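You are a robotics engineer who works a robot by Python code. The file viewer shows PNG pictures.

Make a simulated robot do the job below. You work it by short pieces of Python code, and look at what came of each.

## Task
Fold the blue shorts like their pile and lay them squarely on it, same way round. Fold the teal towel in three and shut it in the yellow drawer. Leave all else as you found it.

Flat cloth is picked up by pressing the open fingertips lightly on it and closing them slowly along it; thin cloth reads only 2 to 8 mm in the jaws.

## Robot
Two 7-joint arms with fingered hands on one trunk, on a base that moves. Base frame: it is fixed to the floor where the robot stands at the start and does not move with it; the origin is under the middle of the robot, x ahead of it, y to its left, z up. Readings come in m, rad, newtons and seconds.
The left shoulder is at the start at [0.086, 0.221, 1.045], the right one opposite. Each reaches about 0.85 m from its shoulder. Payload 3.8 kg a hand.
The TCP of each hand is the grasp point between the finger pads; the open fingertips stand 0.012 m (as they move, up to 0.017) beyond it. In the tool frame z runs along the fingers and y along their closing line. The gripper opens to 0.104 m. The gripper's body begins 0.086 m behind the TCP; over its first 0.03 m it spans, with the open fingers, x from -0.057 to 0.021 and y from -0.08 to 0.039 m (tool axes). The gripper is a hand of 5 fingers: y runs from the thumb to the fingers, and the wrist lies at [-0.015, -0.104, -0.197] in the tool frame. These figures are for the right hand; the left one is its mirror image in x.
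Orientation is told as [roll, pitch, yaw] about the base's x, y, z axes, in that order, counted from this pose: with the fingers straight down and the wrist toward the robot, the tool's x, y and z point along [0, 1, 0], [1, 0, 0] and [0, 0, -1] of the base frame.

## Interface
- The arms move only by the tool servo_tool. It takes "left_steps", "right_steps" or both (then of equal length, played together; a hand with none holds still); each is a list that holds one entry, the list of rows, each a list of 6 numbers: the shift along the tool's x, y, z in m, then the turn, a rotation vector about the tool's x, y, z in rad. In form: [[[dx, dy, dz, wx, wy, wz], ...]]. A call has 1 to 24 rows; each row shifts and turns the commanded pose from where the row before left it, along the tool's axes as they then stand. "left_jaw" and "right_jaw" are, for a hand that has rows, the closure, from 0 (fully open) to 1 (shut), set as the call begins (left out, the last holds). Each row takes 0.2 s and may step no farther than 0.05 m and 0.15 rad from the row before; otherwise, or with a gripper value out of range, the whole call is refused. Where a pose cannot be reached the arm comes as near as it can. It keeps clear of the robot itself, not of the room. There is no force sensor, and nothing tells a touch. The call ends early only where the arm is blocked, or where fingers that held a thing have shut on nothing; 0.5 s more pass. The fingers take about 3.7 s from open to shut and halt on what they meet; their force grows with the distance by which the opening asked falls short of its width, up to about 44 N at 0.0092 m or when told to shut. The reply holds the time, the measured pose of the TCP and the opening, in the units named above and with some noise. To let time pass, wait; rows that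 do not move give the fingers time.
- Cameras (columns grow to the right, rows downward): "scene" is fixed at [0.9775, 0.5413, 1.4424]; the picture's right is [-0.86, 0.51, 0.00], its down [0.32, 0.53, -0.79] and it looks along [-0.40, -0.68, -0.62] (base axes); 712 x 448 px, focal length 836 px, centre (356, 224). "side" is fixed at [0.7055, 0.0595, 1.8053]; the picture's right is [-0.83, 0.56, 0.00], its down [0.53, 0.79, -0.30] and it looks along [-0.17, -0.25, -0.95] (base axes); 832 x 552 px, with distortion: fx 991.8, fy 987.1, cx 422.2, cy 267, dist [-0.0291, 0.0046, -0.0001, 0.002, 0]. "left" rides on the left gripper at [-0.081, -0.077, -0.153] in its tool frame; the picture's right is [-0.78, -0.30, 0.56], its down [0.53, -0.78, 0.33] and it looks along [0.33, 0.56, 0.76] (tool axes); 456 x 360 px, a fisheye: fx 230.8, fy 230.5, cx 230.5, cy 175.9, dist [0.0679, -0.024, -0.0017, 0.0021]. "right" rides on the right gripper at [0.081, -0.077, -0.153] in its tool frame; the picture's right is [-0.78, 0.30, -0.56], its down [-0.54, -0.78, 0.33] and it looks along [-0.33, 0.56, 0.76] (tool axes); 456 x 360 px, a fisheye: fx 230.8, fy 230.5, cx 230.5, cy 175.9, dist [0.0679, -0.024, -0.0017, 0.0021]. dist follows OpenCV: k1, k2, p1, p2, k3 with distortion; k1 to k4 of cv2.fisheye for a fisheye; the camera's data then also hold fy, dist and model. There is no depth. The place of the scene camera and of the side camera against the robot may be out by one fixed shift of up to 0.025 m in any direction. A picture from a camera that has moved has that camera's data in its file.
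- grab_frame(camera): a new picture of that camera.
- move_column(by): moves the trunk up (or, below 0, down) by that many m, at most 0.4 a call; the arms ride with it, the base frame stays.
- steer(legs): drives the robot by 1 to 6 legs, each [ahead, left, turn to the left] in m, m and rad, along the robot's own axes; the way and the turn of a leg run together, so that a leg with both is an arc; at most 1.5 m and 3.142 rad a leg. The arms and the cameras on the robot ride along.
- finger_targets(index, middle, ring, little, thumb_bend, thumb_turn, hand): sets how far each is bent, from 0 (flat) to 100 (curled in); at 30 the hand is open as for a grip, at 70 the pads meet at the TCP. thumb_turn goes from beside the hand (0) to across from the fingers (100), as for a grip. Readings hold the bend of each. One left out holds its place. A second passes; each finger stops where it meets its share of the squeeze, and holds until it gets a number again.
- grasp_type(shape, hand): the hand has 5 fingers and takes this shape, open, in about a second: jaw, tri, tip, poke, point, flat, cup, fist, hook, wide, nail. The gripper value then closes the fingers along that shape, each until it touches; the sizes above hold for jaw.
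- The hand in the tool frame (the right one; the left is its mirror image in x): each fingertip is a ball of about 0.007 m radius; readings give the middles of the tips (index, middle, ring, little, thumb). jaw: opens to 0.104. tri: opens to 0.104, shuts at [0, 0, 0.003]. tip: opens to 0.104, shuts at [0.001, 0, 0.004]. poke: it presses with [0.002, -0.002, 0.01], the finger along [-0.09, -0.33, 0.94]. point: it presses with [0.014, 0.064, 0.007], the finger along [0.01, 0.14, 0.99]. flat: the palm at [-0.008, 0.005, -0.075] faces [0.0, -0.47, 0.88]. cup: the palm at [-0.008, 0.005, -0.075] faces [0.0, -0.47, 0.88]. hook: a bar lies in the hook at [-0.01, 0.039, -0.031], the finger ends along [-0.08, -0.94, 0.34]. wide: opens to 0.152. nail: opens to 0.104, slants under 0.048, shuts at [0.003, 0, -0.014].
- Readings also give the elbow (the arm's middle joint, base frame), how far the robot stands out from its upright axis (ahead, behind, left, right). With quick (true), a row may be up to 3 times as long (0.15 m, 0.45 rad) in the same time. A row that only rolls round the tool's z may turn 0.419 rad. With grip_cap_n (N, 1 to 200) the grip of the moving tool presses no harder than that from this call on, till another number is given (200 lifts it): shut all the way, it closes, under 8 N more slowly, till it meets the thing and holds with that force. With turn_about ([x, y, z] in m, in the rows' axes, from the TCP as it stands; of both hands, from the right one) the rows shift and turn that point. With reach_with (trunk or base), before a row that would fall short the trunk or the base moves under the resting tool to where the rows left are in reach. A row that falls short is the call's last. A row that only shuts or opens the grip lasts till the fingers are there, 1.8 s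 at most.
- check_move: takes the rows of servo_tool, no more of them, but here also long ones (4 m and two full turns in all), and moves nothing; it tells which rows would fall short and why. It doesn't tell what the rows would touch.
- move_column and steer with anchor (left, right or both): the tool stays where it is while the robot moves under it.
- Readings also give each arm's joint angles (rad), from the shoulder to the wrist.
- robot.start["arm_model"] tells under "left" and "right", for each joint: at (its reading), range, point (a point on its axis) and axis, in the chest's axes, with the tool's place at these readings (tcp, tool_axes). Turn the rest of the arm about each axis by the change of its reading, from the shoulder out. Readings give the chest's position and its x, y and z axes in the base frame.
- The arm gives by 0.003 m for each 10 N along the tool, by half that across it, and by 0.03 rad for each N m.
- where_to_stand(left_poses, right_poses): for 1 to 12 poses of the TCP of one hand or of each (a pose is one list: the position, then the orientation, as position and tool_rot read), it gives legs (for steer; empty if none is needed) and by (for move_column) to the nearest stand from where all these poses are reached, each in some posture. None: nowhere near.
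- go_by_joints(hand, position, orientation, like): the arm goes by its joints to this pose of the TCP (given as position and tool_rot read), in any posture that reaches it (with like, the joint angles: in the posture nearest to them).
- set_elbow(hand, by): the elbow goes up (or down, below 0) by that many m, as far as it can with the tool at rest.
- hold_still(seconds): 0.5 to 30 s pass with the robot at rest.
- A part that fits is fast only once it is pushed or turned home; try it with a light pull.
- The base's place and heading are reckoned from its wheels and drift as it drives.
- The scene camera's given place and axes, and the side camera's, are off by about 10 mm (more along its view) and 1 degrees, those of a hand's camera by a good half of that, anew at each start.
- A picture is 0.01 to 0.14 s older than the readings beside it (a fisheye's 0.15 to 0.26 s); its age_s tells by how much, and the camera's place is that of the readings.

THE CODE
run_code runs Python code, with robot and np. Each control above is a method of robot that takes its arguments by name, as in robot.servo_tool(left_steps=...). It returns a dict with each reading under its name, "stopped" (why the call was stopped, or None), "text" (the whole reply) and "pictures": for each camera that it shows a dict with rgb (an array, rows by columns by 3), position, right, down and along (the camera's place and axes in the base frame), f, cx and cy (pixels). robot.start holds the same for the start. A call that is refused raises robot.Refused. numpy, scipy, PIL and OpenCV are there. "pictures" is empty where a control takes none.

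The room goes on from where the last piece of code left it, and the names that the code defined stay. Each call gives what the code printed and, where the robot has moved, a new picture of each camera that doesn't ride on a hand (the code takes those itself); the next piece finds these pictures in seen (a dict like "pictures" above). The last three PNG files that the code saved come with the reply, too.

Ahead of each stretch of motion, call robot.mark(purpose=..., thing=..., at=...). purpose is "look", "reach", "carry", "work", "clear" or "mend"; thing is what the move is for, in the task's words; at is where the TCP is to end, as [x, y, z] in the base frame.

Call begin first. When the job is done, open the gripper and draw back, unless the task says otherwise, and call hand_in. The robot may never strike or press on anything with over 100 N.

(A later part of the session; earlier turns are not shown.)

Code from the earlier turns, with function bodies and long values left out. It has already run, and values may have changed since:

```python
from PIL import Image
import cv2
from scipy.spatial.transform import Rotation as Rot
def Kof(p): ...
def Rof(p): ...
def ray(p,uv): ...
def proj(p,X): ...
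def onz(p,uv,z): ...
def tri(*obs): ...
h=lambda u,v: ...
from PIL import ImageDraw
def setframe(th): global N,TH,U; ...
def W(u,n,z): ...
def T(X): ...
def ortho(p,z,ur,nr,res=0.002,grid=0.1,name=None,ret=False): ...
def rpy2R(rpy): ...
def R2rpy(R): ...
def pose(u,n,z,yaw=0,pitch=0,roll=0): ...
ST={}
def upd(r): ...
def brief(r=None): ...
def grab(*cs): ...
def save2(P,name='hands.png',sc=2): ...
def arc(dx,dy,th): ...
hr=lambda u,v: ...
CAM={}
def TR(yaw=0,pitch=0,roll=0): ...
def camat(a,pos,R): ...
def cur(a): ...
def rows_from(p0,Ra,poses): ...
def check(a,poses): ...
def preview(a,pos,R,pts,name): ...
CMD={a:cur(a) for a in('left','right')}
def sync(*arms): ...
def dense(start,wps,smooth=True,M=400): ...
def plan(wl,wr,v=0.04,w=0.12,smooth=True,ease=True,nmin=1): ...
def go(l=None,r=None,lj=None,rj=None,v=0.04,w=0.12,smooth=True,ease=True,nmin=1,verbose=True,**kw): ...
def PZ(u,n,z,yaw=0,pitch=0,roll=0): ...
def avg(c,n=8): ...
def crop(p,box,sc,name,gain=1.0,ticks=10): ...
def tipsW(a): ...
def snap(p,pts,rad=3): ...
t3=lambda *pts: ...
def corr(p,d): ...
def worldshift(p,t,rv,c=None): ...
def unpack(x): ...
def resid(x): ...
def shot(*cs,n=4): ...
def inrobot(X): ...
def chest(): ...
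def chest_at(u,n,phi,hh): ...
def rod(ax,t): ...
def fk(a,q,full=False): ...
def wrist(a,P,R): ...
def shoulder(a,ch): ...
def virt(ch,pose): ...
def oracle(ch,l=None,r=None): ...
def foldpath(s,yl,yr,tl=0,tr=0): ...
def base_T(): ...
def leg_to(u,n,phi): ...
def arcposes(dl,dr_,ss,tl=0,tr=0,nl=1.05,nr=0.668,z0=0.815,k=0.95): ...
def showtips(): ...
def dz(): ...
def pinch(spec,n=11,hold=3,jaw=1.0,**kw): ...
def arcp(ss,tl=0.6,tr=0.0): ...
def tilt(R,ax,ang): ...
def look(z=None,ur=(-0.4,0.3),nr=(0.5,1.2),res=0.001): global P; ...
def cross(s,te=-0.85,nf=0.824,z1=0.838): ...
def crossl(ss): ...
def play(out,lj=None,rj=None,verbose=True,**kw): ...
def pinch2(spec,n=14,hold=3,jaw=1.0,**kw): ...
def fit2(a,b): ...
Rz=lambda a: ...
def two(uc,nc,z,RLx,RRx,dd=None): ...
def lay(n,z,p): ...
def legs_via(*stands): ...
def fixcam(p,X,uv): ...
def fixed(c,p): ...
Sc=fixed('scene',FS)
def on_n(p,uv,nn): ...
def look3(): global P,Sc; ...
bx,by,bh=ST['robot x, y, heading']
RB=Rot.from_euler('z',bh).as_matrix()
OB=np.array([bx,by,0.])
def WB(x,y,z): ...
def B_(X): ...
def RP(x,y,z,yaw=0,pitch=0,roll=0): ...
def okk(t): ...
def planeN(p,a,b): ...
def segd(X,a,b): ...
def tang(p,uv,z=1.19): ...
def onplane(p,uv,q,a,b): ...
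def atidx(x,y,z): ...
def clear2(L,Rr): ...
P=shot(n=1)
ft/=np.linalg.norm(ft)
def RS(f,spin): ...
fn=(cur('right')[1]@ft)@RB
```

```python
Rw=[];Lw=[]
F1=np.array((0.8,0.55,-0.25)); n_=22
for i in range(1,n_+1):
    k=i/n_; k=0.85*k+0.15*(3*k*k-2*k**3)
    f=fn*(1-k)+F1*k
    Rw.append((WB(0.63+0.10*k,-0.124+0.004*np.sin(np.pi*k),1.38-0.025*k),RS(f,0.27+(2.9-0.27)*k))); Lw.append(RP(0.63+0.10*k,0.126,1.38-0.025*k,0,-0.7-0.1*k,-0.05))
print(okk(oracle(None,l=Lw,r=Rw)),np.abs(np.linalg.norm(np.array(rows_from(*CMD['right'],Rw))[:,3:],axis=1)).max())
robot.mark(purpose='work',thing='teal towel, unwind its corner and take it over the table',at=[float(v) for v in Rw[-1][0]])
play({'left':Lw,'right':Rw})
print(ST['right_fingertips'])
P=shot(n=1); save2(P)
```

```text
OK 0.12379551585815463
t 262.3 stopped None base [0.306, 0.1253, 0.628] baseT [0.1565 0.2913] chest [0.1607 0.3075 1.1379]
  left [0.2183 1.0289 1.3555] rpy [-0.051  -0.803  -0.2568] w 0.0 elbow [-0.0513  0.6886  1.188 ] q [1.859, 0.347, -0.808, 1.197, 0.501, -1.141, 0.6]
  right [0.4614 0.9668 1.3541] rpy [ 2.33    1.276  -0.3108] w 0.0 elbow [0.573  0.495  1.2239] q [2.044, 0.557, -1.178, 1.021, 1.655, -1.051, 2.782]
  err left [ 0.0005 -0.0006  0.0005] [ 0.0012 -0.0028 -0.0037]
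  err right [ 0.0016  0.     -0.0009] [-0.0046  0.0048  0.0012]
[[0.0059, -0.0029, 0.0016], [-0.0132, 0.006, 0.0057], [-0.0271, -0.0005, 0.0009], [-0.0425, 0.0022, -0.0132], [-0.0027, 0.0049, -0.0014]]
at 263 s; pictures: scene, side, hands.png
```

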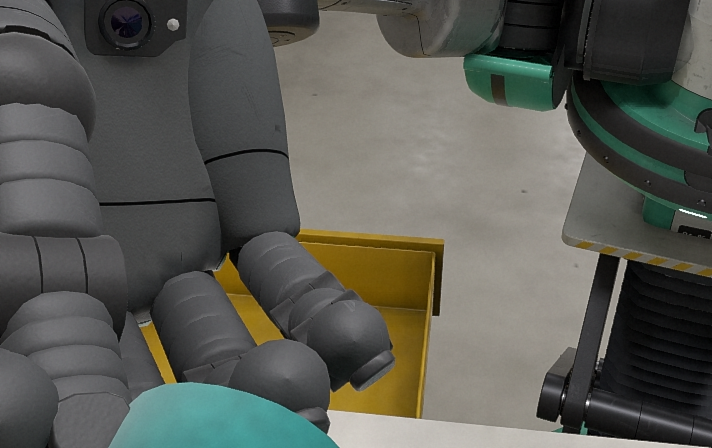

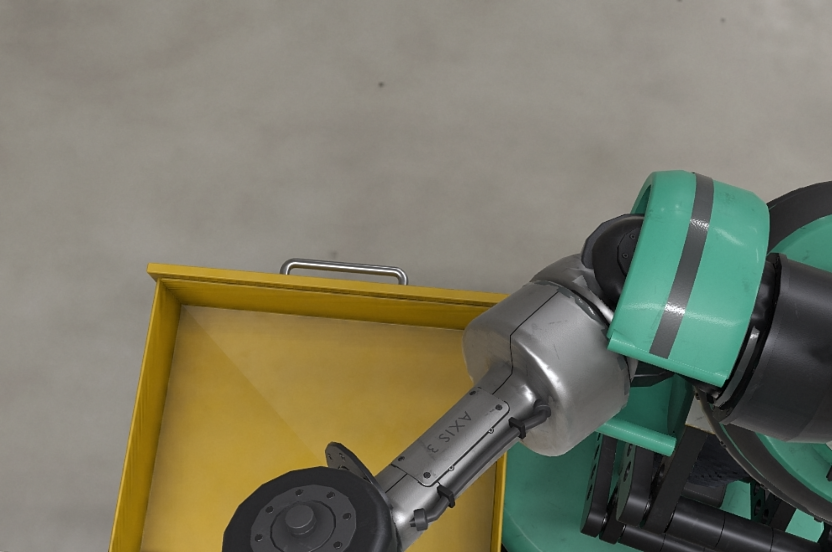

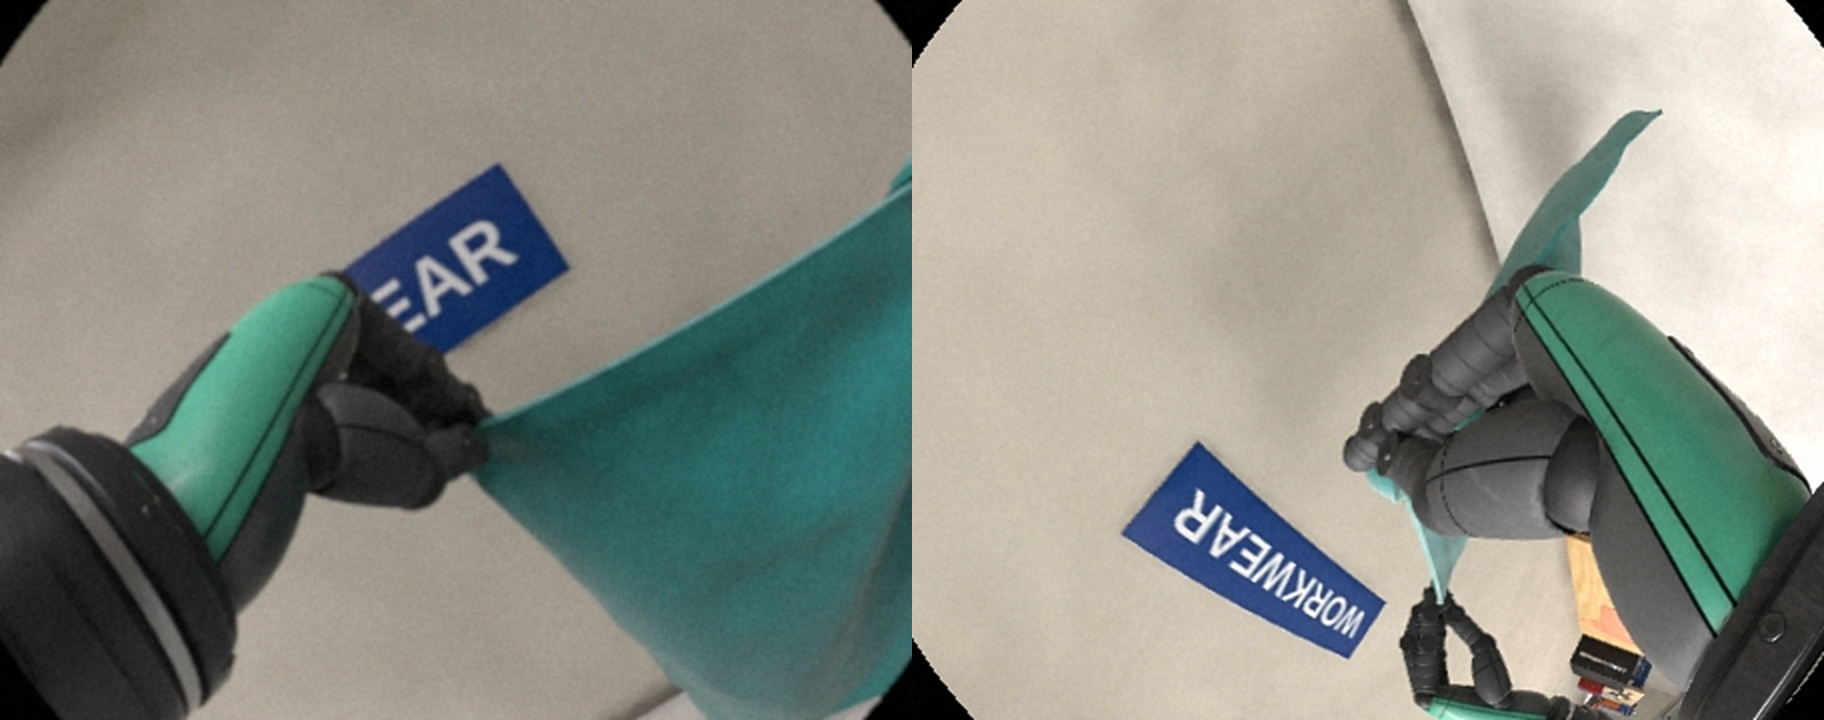

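```python
wp=[(0.725,1.31,(0.8,0.55,-0.28),-0.78),(0.62,1.245,(0.7,0.55,-0.45),-0.6),(0.52,1.16,(0.5,0.6,-0.62),-0.3),(0.435,1.06,(0.25,0.6,-0.75),0.05),(0.39,0.99,(0.1,0.58,-0.8),0.25)]
Rw=[(WB(x,-0.127,z),RS(f,2.9)) for x,z,f,lp in wp]
Lw=[RP(x,0.127,z,0,lp,-0.1) for x,z,f,lp in wp]
pl=plan(Lw,Rw,v=0.026,w=0.1); print(len(pl['left']))
t=okk(oracle(None,l=pl['left'][-24:],r=pl['right'][-24:])); print(t)
print([B_(q[0]+q[1]@CAM['right'][0]).round(2).tolist() for q in Rw],[B_(q[0]+q[1]@CAM['left'][0]).round(2).tolist() for q in Lw])
if t=='OK':
    robot.mark(purpose='work',thing='teal towel, lay it on the table',at=[float(v) for v in Rw[-1][0]])
    play(pl)
    P=shot(n=3); save2(P)
    print(ST['left_fingertips'],ST['right_fingertips'])
```

```text
21
OK
[[0.65, -0.29, 1.37], [0.57, -0.28, 1.34], [0.51, -0.27, 1.28], [0.48, -0.25, 1.2], [0.46, -0.22, 1.14]] [[0.56, 0.06, 1.37], [0.47, 0.06, 1.33], [0.4, 0.06, 1.29], [0.37, 0.06, 1.22], [0.35, 0.06, 1.16]]
t 270.5 stopped None base [0.306, 0.1253, 0.628] baseT [0.1565 0.2913] chest [0.1606 0.3071 1.1379]
  left [0.1322 0.6998 0.9896] rpy [-0.105   0.248  -0.2548] w 0.0 elbow [-0.2168  0.6297  1.0729] q [1.312, 0.953, -0.885, 2.351, 1.264, -1.773, 1.257]
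  right [0.3793 0.6346 0.9897] rpy [ 0.183   1.089  -1.5958] w 0.0 elbow [0.6776 0.3054 1.1361] q [1.74, 1.363, -1.449, 2.278, 1.899, -1.279, 2.382]
  err left [ 0.0007 -0.0008 -0.0004] [-0.0027 -0.0045  0.0002]
  err right [ 0.0019 -0.0023 -0.0003] [-0.0063 -0.0013  0.0013]
[[-0.0067, 0.0035, 0.0044], [0.0111, 0.0025, 0.0042], [0.0289, 0.0005, 0.0], [0.0424, 0.0016, -0.0117], [-0.0009, -0.0037, 0.0017]] [[0.0059, -0.0029, 0.0016], [-0.0135, 0.006, 0.0063], [-0.0271, -0.0005, 0.0009], [-0.0425, 0.0022, -0.0132], [-0.0022, 0.0052, -0.0014]]
at 271 s; pictures: scene, side, hands.png
```

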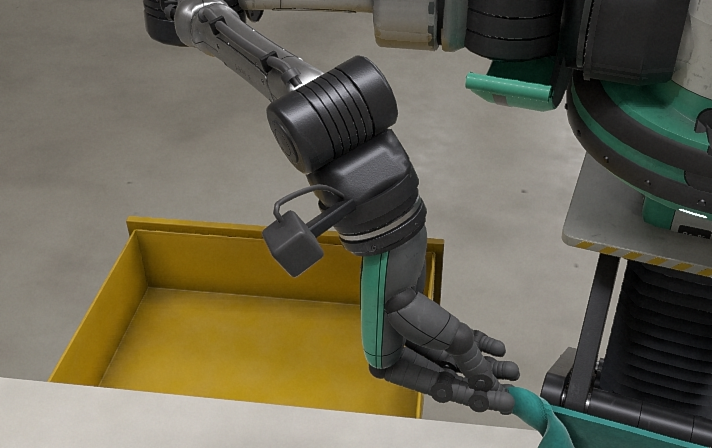

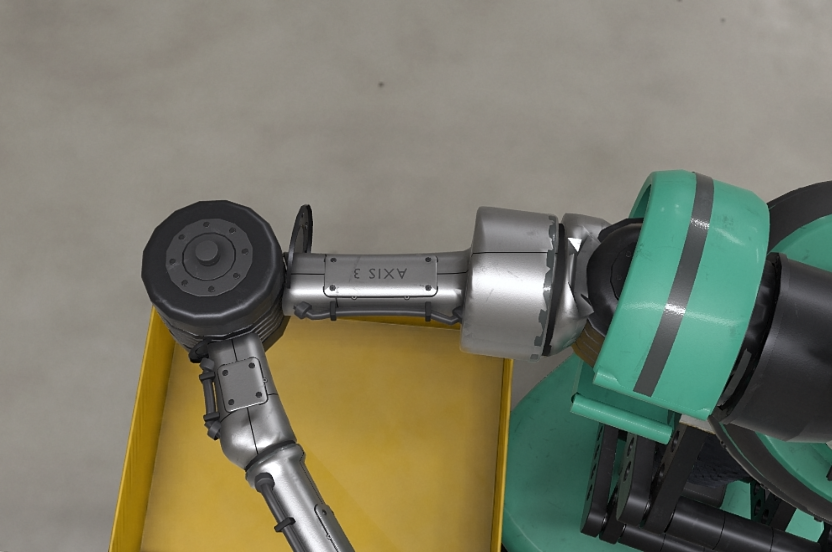

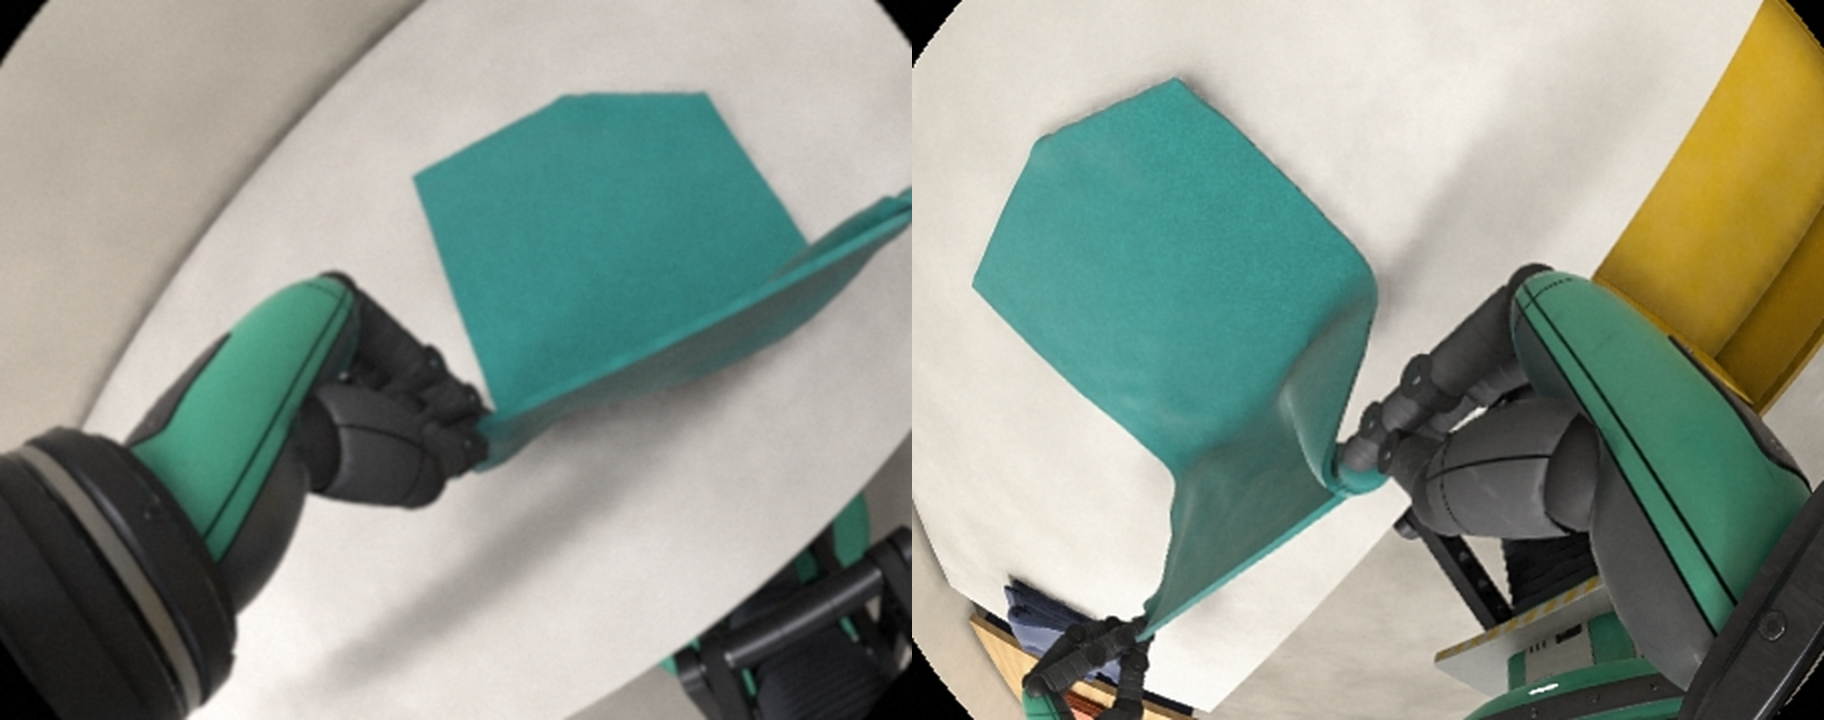

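```python
def orthoB(p,z,xr,yr,res=0.001,grid=0.05,gain=1.0):
    ys=np.arange(yr[1],yr[0],-res); xs=np.arange(xr[1],xr[0],-res)
    yy,xx=np.meshgrid(ys,xs)
    X=OB+np.stack([xx,yy,np.full_like(xx,z)],-1)@RB.T
    uv=proj(p,X.reshape(-1,3)).reshape(*xx.shape,2).astype(np.float32)
    im=cv2.remap(p['rgb'],uv[...,0],uv[...,1],cv2.INTER_CUBIC)
    I=Image.fromarray(np.clip(im*float(gain),0,255).astype(np.uint8)); d=ImageDraw.Draw(I,'RGBA')
    for y in np.arange(np.ceil(yr[0]/grid)*grid,yr[1],grid):
        u=(yr[1]-y)/res; d.line([(u,0),(u,I.size[1])],fill=(255,0,0,60)); d.text((u+2,2),f'{y:.2f}',fill=(255,0,0,255))
    for x in np.arange(np.ceil(xr[0]/grid)*grid,xr[1],grid):
        v=(xr[1]-x)/res; d.line([(0,v),(I.size[0],v)],fill=(255,0,0,60)); d.text((2,v+2),f'{x:.2f}',fill=(255,0,0,255))
    return np.array(I)
def oB(z=0.805,xr=(0.25,0.85),yr=(-0.3,0.3),res=0.0008,gain=1.2):
    Image.fromarray(np.hstack([orthoB(P[a],z,xr,yr,res,gain=gain) for a in('left','right')])).save('o.png')
oB()
for nm,l_,r_ in[('C',(414,178),(973,287)),('k1',(563,97),(1040,140)),('k2',(706,93),(1176,78))]:
    X,e=tri((P['left'],h(*l_)),(P['right'],hr(*r_))); print(nm,B_(X),e,B_(onz(P['left'],h(*l_),0.805)[0]),B_(onz(P['right'],hr(*r_),0.805)[0]))
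crop(P['right'],(150,150,270,270),8,'c1.png',gain=1.5)
```

```text
C [0.6765 0.1293 0.8221] [0.003, 0.003] [0.688  0.1318 0.805 ] [0.6926 0.1528 0.805 ]
k1 [ 0.6662 -0.0385  0.8145] [0.0023, 0.0023] [ 0.6714 -0.0411  0.805 ] [ 0.6755 -0.0313  0.805 ]
k2 [ 0.5855 -0.1448  0.8225] [0.0047, 0.0047] [ 0.5914 -0.1551  0.805 ] [ 0.5981 -0.1385  0.805 ]
at 271 s; pictures: o.png, c1.png
```

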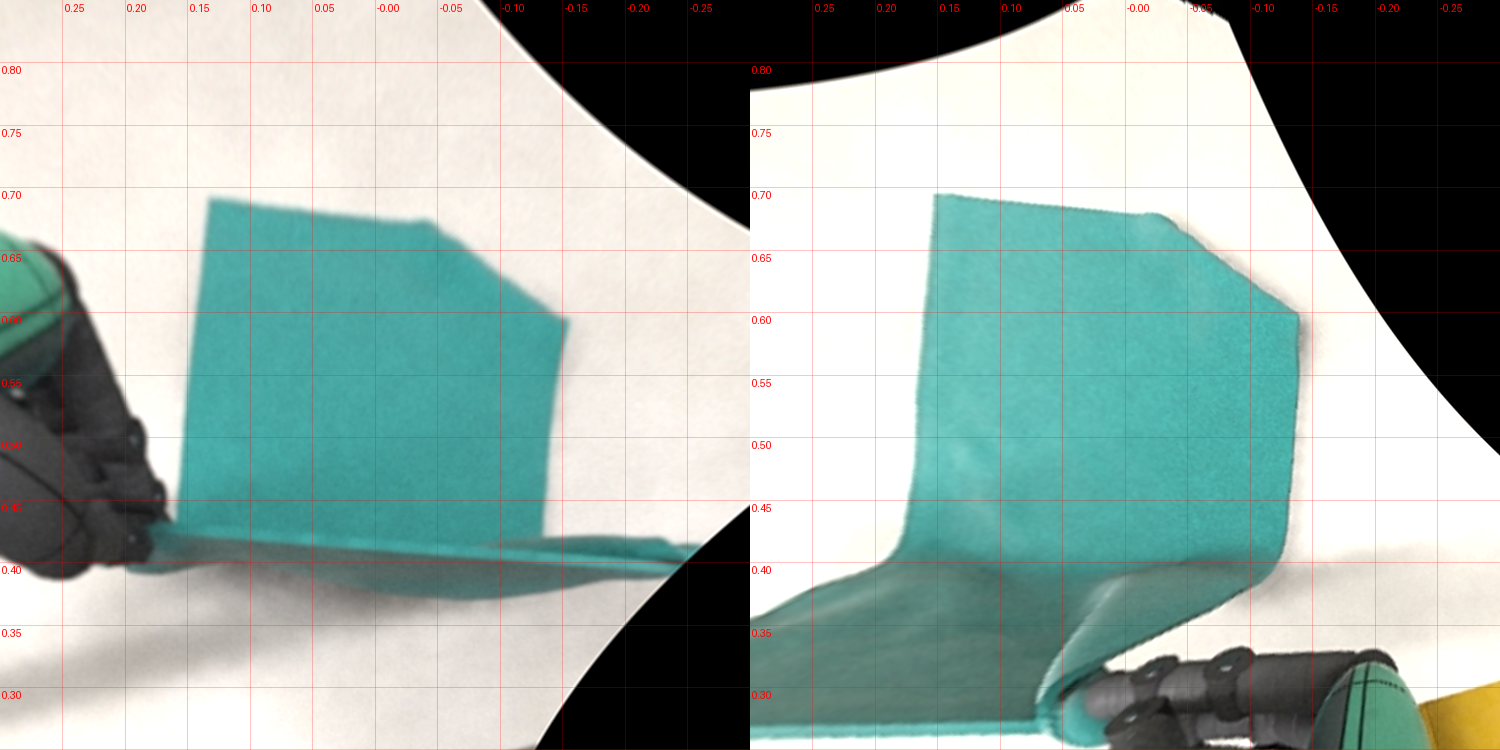

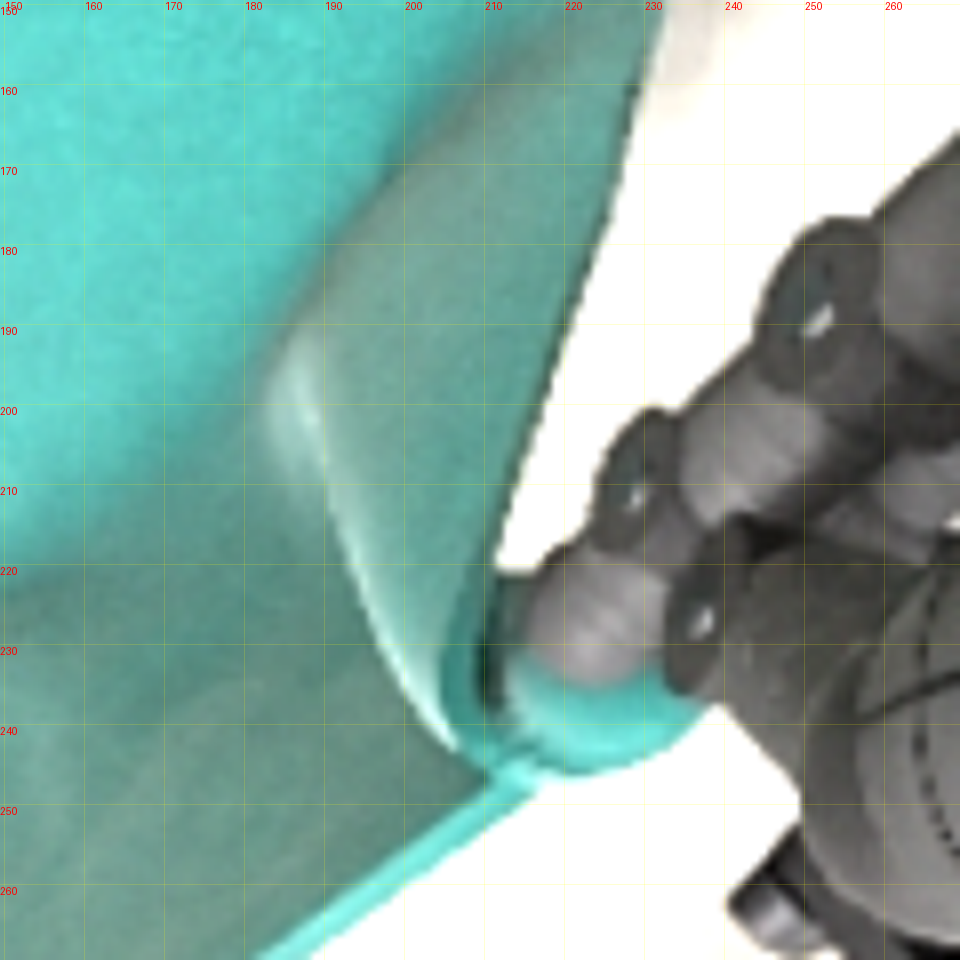

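```python
Scs=[robot.grab_frame(camera='scene')['pictures']['scene'] for i in range(4)]
Sc=fixed('scene',Scs[0]); Sc['rgb']=np.mean([s['rgb'] for s in Scs],0).astype(np.uint8)
crop(Sc,(450,340,610,448),8,'c1.png',gain=1.6,ticks=0)
crop(P['left'],(396,70,456,140),14,'c2.png',gain=1.8,ticks=0)
p,R=cur('right'); print((R.T@RB).round(2))
```

```text
[[ 0.99  0.07  0.08]
 [ 0.11 -0.45 -0.89]
 [-0.02  0.89 -0.46]]
at 271 s; pictures: c1.png, c2.png
```

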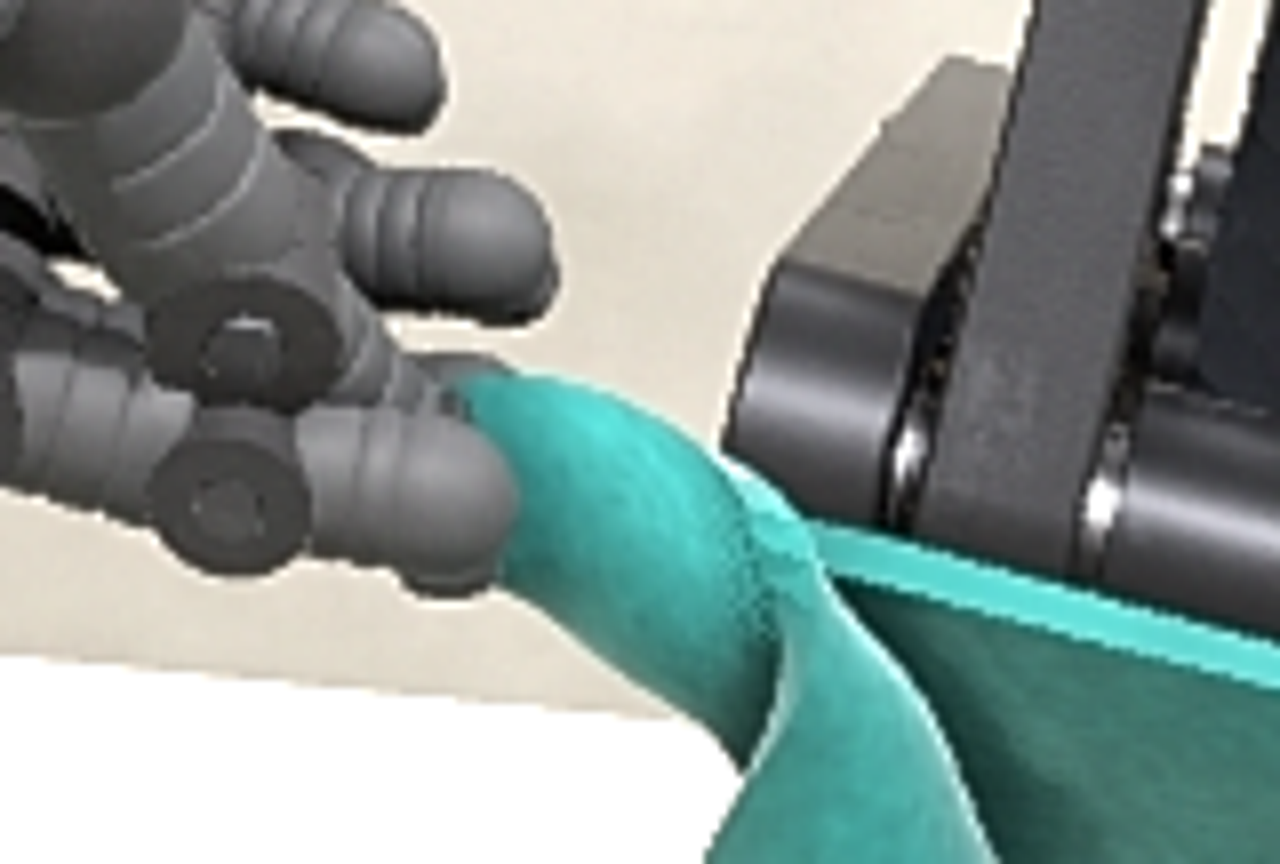

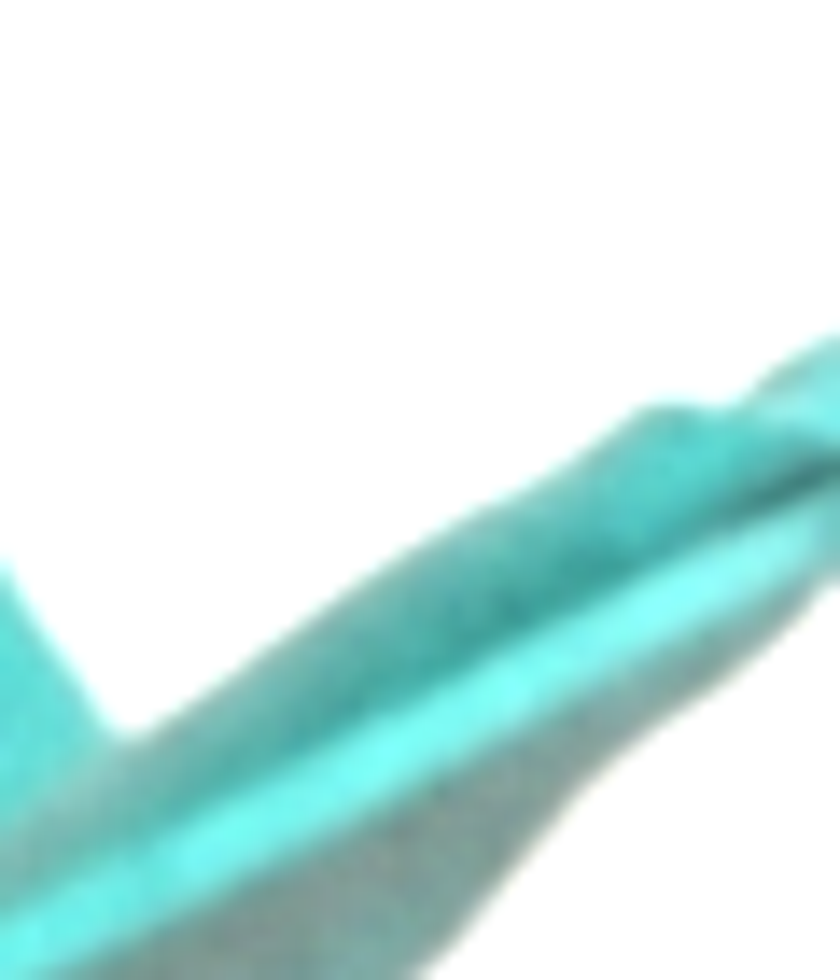

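```python
def on_y(p,uv,y):
    d=ray(p,uv)[0]@RB; o=B_(p['position']); return o+d*(y-o[1])/d[1]
pts=[(973,287),(1060,372),(1130,428),(1165,460),(1174,490),(1171,540),(1160,590),(1143,610)]
ys=[0.148,0.16,0.168,0.17,0.168,0.163,0.157,0.152]
Q=np.array([on_y(P['right'],hr(*uv),y) for uv,y in zip(pts,ys)]); print(Q.round(3),np.linalg.norm(np.diff(Q,axis=0),axis=1).sum())
print(proj(P['right'],cur('left')[0])*2+[912,0])
Rl=np.array([[0,1,0],[0,0,1],[1,0,0.]])  # columns: x up, y ahead, z left
def RF(z,phi):
    z=np.array(z,float); z/=np.linalg.norm(z); e=np.array([0,1,0.]); ax=np.cross(e,z); s=np.linalg.norm(ax)
    Sw=Rot.from_rotvec(ax/s*np.arctan2(s,e@z)).as_matrix() if s>1e-9 else np.eye(3)
    return RB@Sw@Rot.from_euler('y',phi,degrees=True).as_matrix()@Rl
print([(ph,round(Rot.from_matrix(RF((-0.02,0.89,-0.46),ph)@cur('right')[1].T).magnitude(),2)) for ph in(75,83,90)])
seq=[(0.385,1.15,(0.1,0.95,-0.25),88,(0,-0.1,-0.25)),(0.36,1.31,(0.2,0.97,0),90,(0,-0.5,-0.35)),(0.36,1.25,(0.2,0.97,0),90,(0,-0.45,-0.35)),(0.55,1.13,(0.35,0.9,-0.2),85,(0,-0.2,-0.1)),(0.72,0.98,(0.55,0.8,-0.25),85,(0,-0.3,0)),(0.65,0.93,(0.35,0.88,-0.3),115,(0,-0.6,0)),(0.565,0.83,(0.25,0.87,-0.42),145,(0,-0.8,0))]
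Rw=[(WB(x,-0.127,z),RF(zz,ph)) for x,z,zz,ph,lo in seq]; Lw=[RP(x,0.127,z,*lo) for x,z,zz,ph,lo in seq]
print(oracle(None,l=Lw,r=Rw))
```

```text
[[0.69  0.148 0.809]
 [0.563 0.16  0.807]
 [0.472 0.168 0.801]
 [0.424 0.17  0.807]
 [0.401 0.168 0.834]
 [0.383 0.163 0.888]
 [0.375 0.157 0.94 ]
 [0.382 0.152 0.966]] 0.44074872029588397
[[1134.4945  622.7745]]
[(75, 0.16), (83, 0.02), (90, 0.1)]
every row is in reach
at 271 s; pictures: scene, side
```

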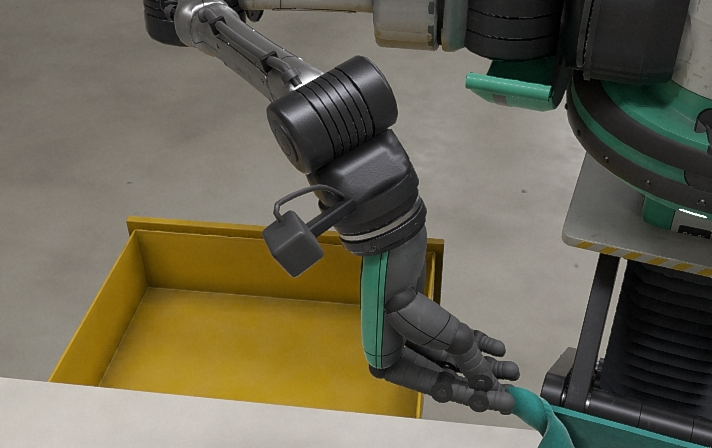

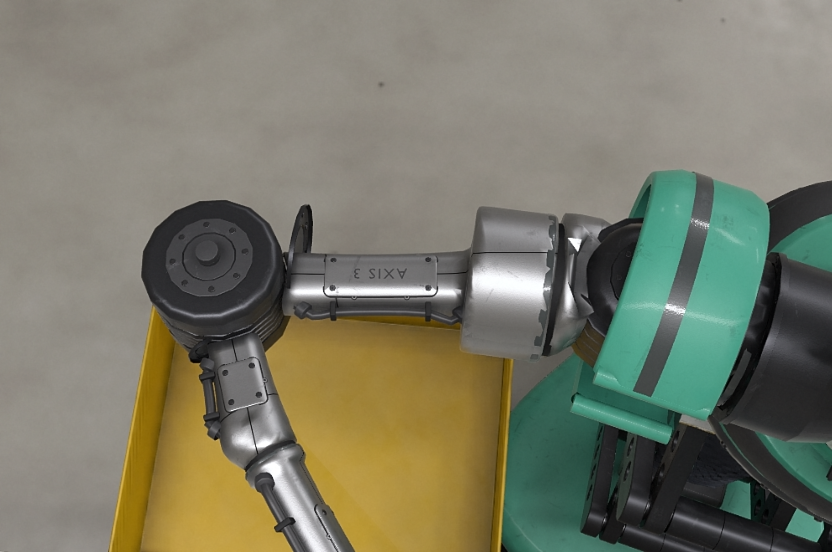

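```python
for x0 in(0.39,0.42,0.45):
  for pit,yw in[(-0.5,0.0),(-0.7,0.25),(-0.9,0.3),(-0.9,0.0)]:
    Lw2=[RP(0.5,0.15,0.95,-yw,-0.6,0),RP(x0-0.03,0.115,0.81,-yw,pit,0),RP(x0,0.115,0.80,-yw,pit,0),RP(x0+0.16,0.115,0.96,0,-0.2,0),RP(x0+0.32,0.115,0.85,0,0.2,0)]
    print(x0,pit,yw,okk(oracle(None,l=Lw2))[:170],B_(wrist('left',*Lw2[1])))
print(ST.get('stands out'),[k for k in ST.keys()])
```

```text
0.39 -0.5 0.0 left hand would fall short: row 2 (row 2: joint 4 at its end (1 is at the shoulder); short by 0.151 m and 0.07 rad; another posture of the arm reaches the last pose; with [0.1743 0.13   0.933 ]
0.39 -0.7 0.25 left hand would fall short: row 2 (row 2: joint 4 at its end (1 is at the shoulder); short by 0.15 m and 0.07 rad; another posture of the arm reaches the last pose; with  [0.1637 0.1806 0.8937]
0.39 -0.9 0.3 OK [0.1552 0.194  0.851 ]
0.39 -0.9 0.0 OK [0.141 0.13  0.851]
0.42 -0.5 0.0 left hand would fall short: row 5 (row 5: the arm is stretched; short by 0.008 m and 0.017 rad; the last pose is in reach with the trunk moved by -0.15 m; with reach_with [0.2043 0.13   0.933 ]
0.42 -0.7 0.25 left hand would fall short: row 5 (row 5: the arm is stretched; short by 0.008 m and 0.017 rad; the last pose is in reach with the trunk moved by -0.15 m; with reach_with [0.1937 0.1806 0.8937]
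0.42 -0.9 0.3 left hand would fall short: row 5 (row 5: the arm is stretched; short by 0.008 m and 0.017 rad; the last pose is in reach with the trunk moved by -0.15 m; with reach_with [0.1852 0.194  0.851 ]
0.42 -0.9 0.0 left hand would fall short: row 5 (row 5: the arm is stretched; short by 0.008 m and 0.017 rad; the last pose is in reach with the trunk moved by -0.15 m; with reach_with [0.171 0.13  0.851]
0.45 -0.5 0.0 left hand would fall short: row 5 (row 5: the arm is stretched; short by 0.031 m and 0.07 rad; the last pose is in reach with the trunk moved by -0.1 m; with reach_with t [0.2343 0.13   0.933 ]
0.45 -0.7 0.25 left hand would fall short: row 5 (row 5: the arm is stretched; short by 0.031 m and 0.07 rad; the last pose is in reach with the trunk moved by -0.1 m; with reach_with t [0.2237 0.1806 0.8937]
0.45 -0.9 0.3 left hand would fall short: row 5 (row 5: the arm is stretched; short by 0.031 m and 0.07 rad; the last pose is in reach with the trunk moved by -0.1 m; with reach_with t [0.2152 0.194  0.851 ]
0.45 -0.9 0.0 left hand would fall short: row 5 (row 5: the arm is stretched; short by 0.031 m and 0.07 rad; the last pose is in reach with the trunk moved by -0.1 m; with reach_with t [0.201 0.13  0.851]
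[0.45, 0.37, 0.52, 0.57] ['stopped', 'time_s', 'left_position', 'left_tool_rot', 'left_gripper_width', 'left_shape', 'left_bend', 'left_fingertips', 'left_joint angles', 'left_elbow', 'right_position', 'right_tool_rot', 'right_gripper_width', 'right_shape', 'right_bend', 'right_fingertips', 'right_joint angles', 'right_elbow', 'trunk travel left (down, up)', 'robot x, y, heading', 'stands out', 'chest position', 'chest axes', "left joints allow a turn about the tool's z of", "right joints allow a turn about the tool's z of", 'right hand out of reach, approached as far as the arm can']
at 271 s; pictures: scene, side
```

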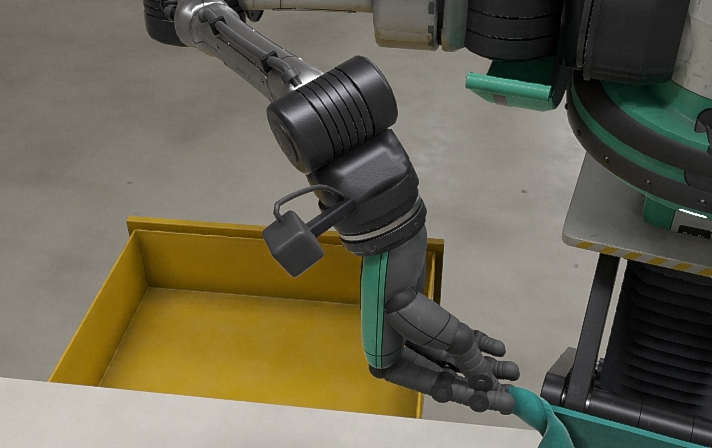

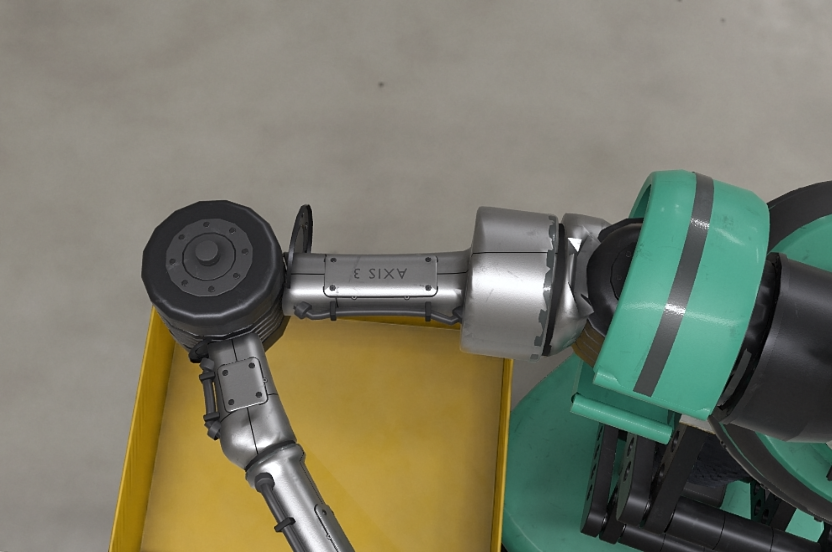

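```python
lg=leg_to(0.15,0.10,0); print(lg)
robot.mark(purpose='mend',thing='teal towel, lift it again to free the folded-under corner',at=[float(v) for v in W(0.277,0.46,1.31)])
upd(robot.steer(legs=[[float(v) for v in lg]])); sync(); brief()
def setB():
    global bx,by,bh,RB,OB
    bx,by,bh=ST['robot x, y, heading']; RB=Rot.from_euler('z',bh).as_matrix(); OB=np.array([bx,by,0.])
setB()
P=shot(n=1); save2(P)
print(B_(cur('left')[0]),B_(cur('right')[0]),ST['left_fingertips'][4],ST['right_fingertips'][4])
```

```text
[-0.1910632882870974, -0.017772488201846737, 0.25379070121411884]
t 273.1 stopped None base [0.1783, -0.0166, 0.877] baseT [0.1482 0.1005] chest [0.1499 0.1164 1.1376]
  left [0.0265 0.4907 0.9897] rpy [-0.103   0.25   -0.0108] w 0.0 elbow [-0.2949  0.3375  1.0731] q [1.312, 0.951, -0.885, 2.347, 1.264, -1.775, 1.253]
  right [0.2826 0.4879 0.9897] rpy [ 0.182   1.089  -1.3528] w 0.0 elbow [0.6512 0.2411 1.1362] q [1.74, 1.363, -1.449, 2.276, 1.899, -1.279, 2.382]
[0.3895 0.1236 0.9897] [ 0.388  -0.1326  0.9897] [-0.0009, -0.0037, 0.0017] [-0.0022, 0.0052, -0.0014]
at 274 s; pictures: scene, side, hands.png
```

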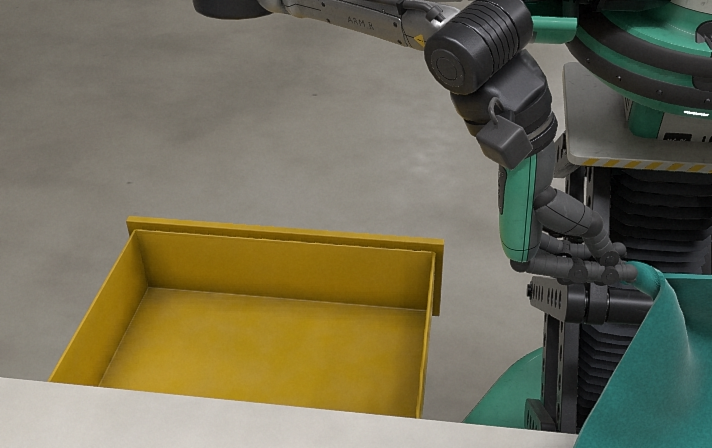

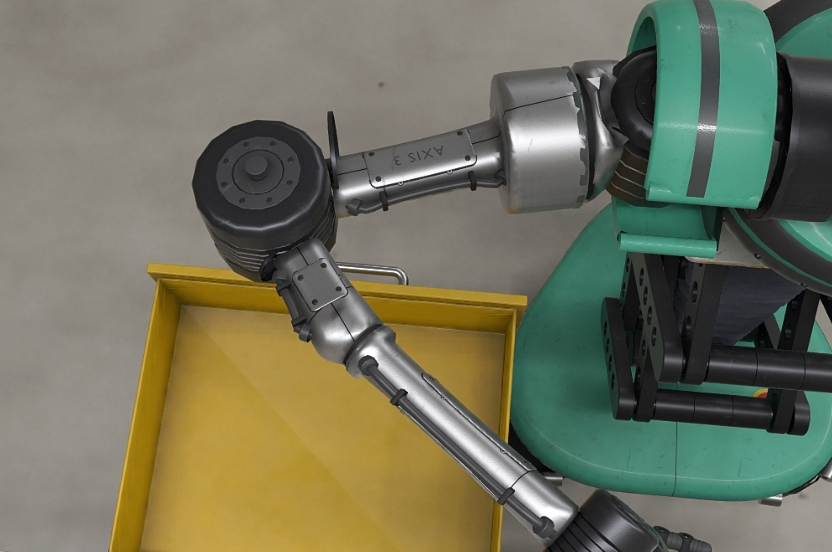

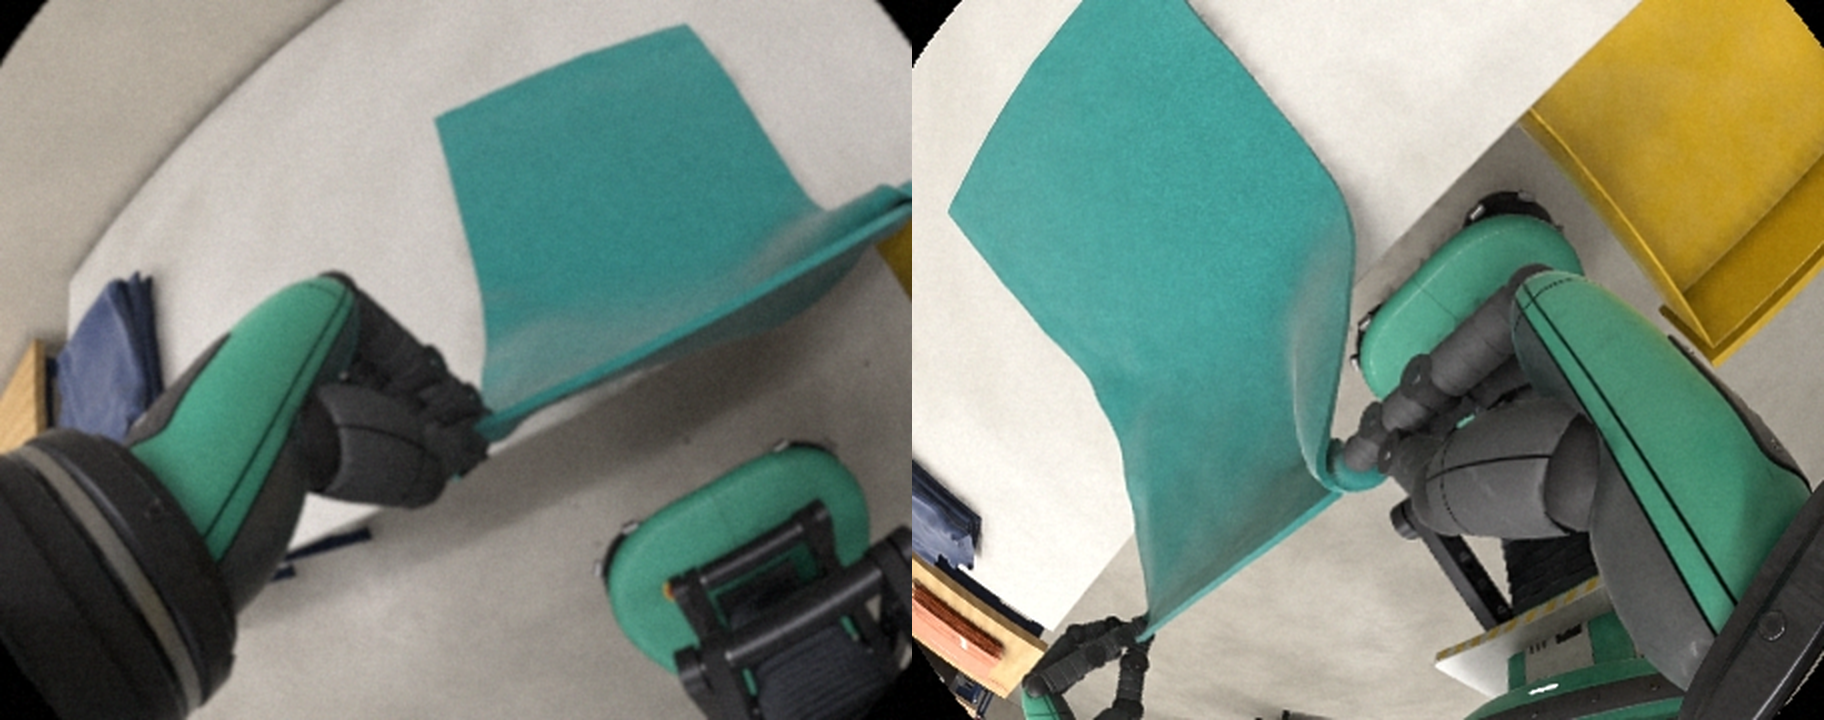

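```python
P=shot(n=3); oB(xr=(0.3,0.9),yr=(-0.35,0.25))
for nm,l_ in[('C',(436,119)),('D',(685,24)),('Le',(478,260)),('Re',(790,180))]:
    X=onz(P['left'],h(*l_),0.805)[0]; print(nm,B_(X),T(X))
print(B_(onz(P['right'],hr(949,212),0.805)[0]))
```

```text
C [0.7418 0.075  0.805 ] [0.0767 0.8427 0.805 ]
D [ 0.6777 -0.2055  0.805 ] [0.3569 0.7772 0.805 ]
Le [0.5617 0.1107 0.805 ] [0.0402 0.6628 0.805 ]
Re [ 0.4745 -0.1614  0.805 ] [0.3119 0.5742 0.805 ]
[0.7494 0.0942 0.805 ]
at 274 s; pictures: o.png
```

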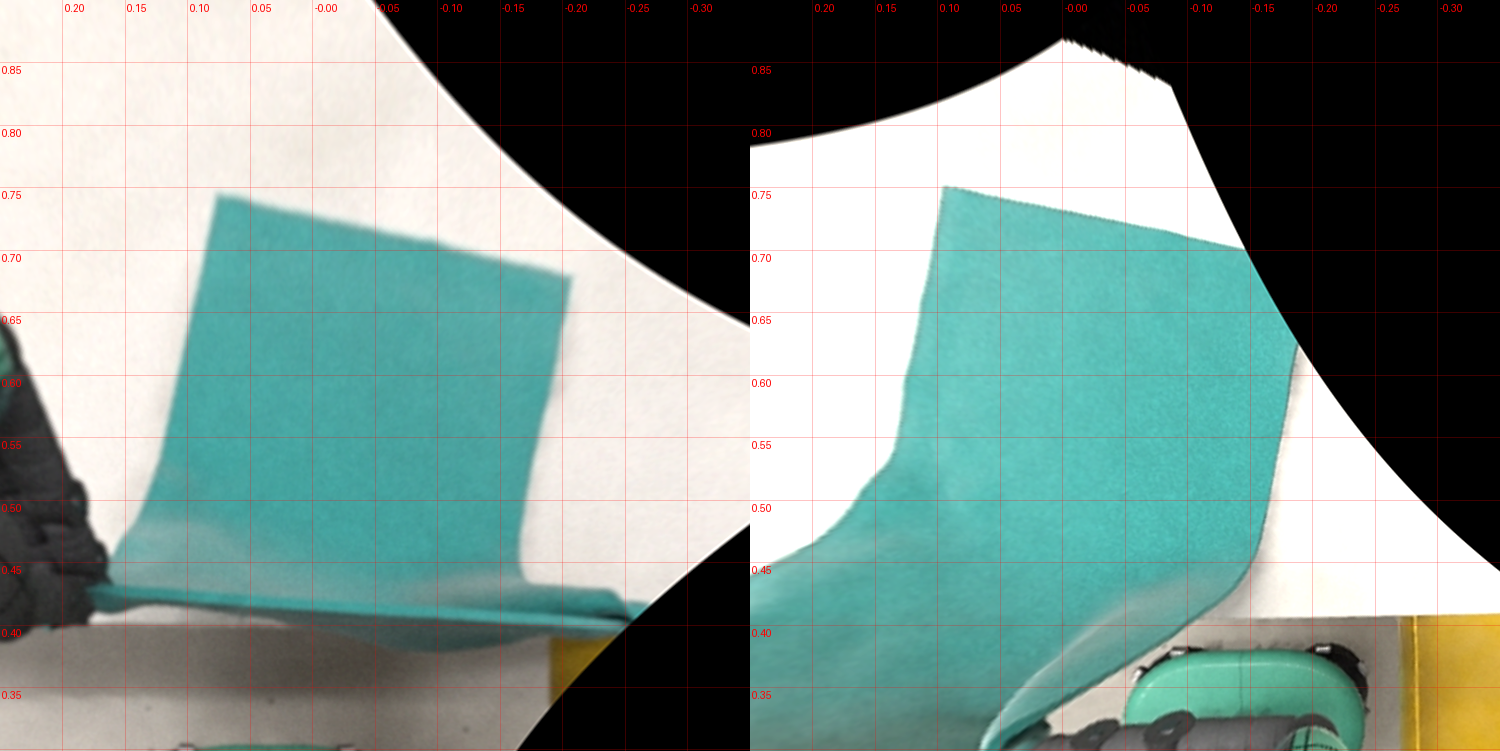

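```python
e1=np.array([0.978,-0.208,0]); e2=np.array([0.208,0.978,0])
Lp=[(0.43,0.116,0.972,-0.05,0.3,-0.1),(0.49,0.103,0.945,-0.12,0.35,-0.05),(0.535,0.094,0.897,-0.18,0.4,0),(0.555,0.089,0.848,-0.21,0.45,0)]
Lw=[RP(*q) for q in Lp]
for ph in(150,165,180):
    Rp_=[(0.40,-0.138,0.968,(0.05,0.89,-0.45),83+(ph-83)*0.3),(0.44,-0.147,0.94,(0.15,0.88,-0.45),83+(ph-83)*0.6),(0.474,-0.154,0.897,(0.25,0.86,-0.45),83+(ph-83)*0.85),(0.491,-0.158,0.855,(0.3,0.85,-0.45),ph)]
    Rw=[(WB(x,y,z),RF(zz,p_)) for x,y,z,zz,p_ in Rp_]
    pl=plan(Lw,Rw,v=0.02,w=0.1)
    print(ph,len(pl['left']),okk(oracle(None,l=pl['left'],r=pl['right'])),[round(np.linalg.norm(a_[0]-b_[0]),3) for a_,b_ in zip(Lw,Rw)],B_(Rw[-1][0]+Rw[-1][1]@CAM['right'][0]),B_(wrist('right',*Rw[-1])))
```

```text
150 15 OK [np.float64(0.256), np.float64(0.255), np.float64(0.255), np.float64(0.255)] [ 0.5456 -0.3323  0.9044] [ 0.5156 -0.3198  1.0069]
165 17 OK [np.float64(0.256), np.float64(0.255), np.float64(0.255), np.float64(0.255)] [ 0.5328 -0.3409  0.8797] [ 0.5273 -0.3345  0.9869]
180 19 OK [np.float64(0.256), np.float64(0.255), np.float64(0.255), np.float64(0.255)] [ 0.514  -0.3458  0.8579] [ 0.5324 -0.3485  0.9639]
at 274 s; pictures: scene, side
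```

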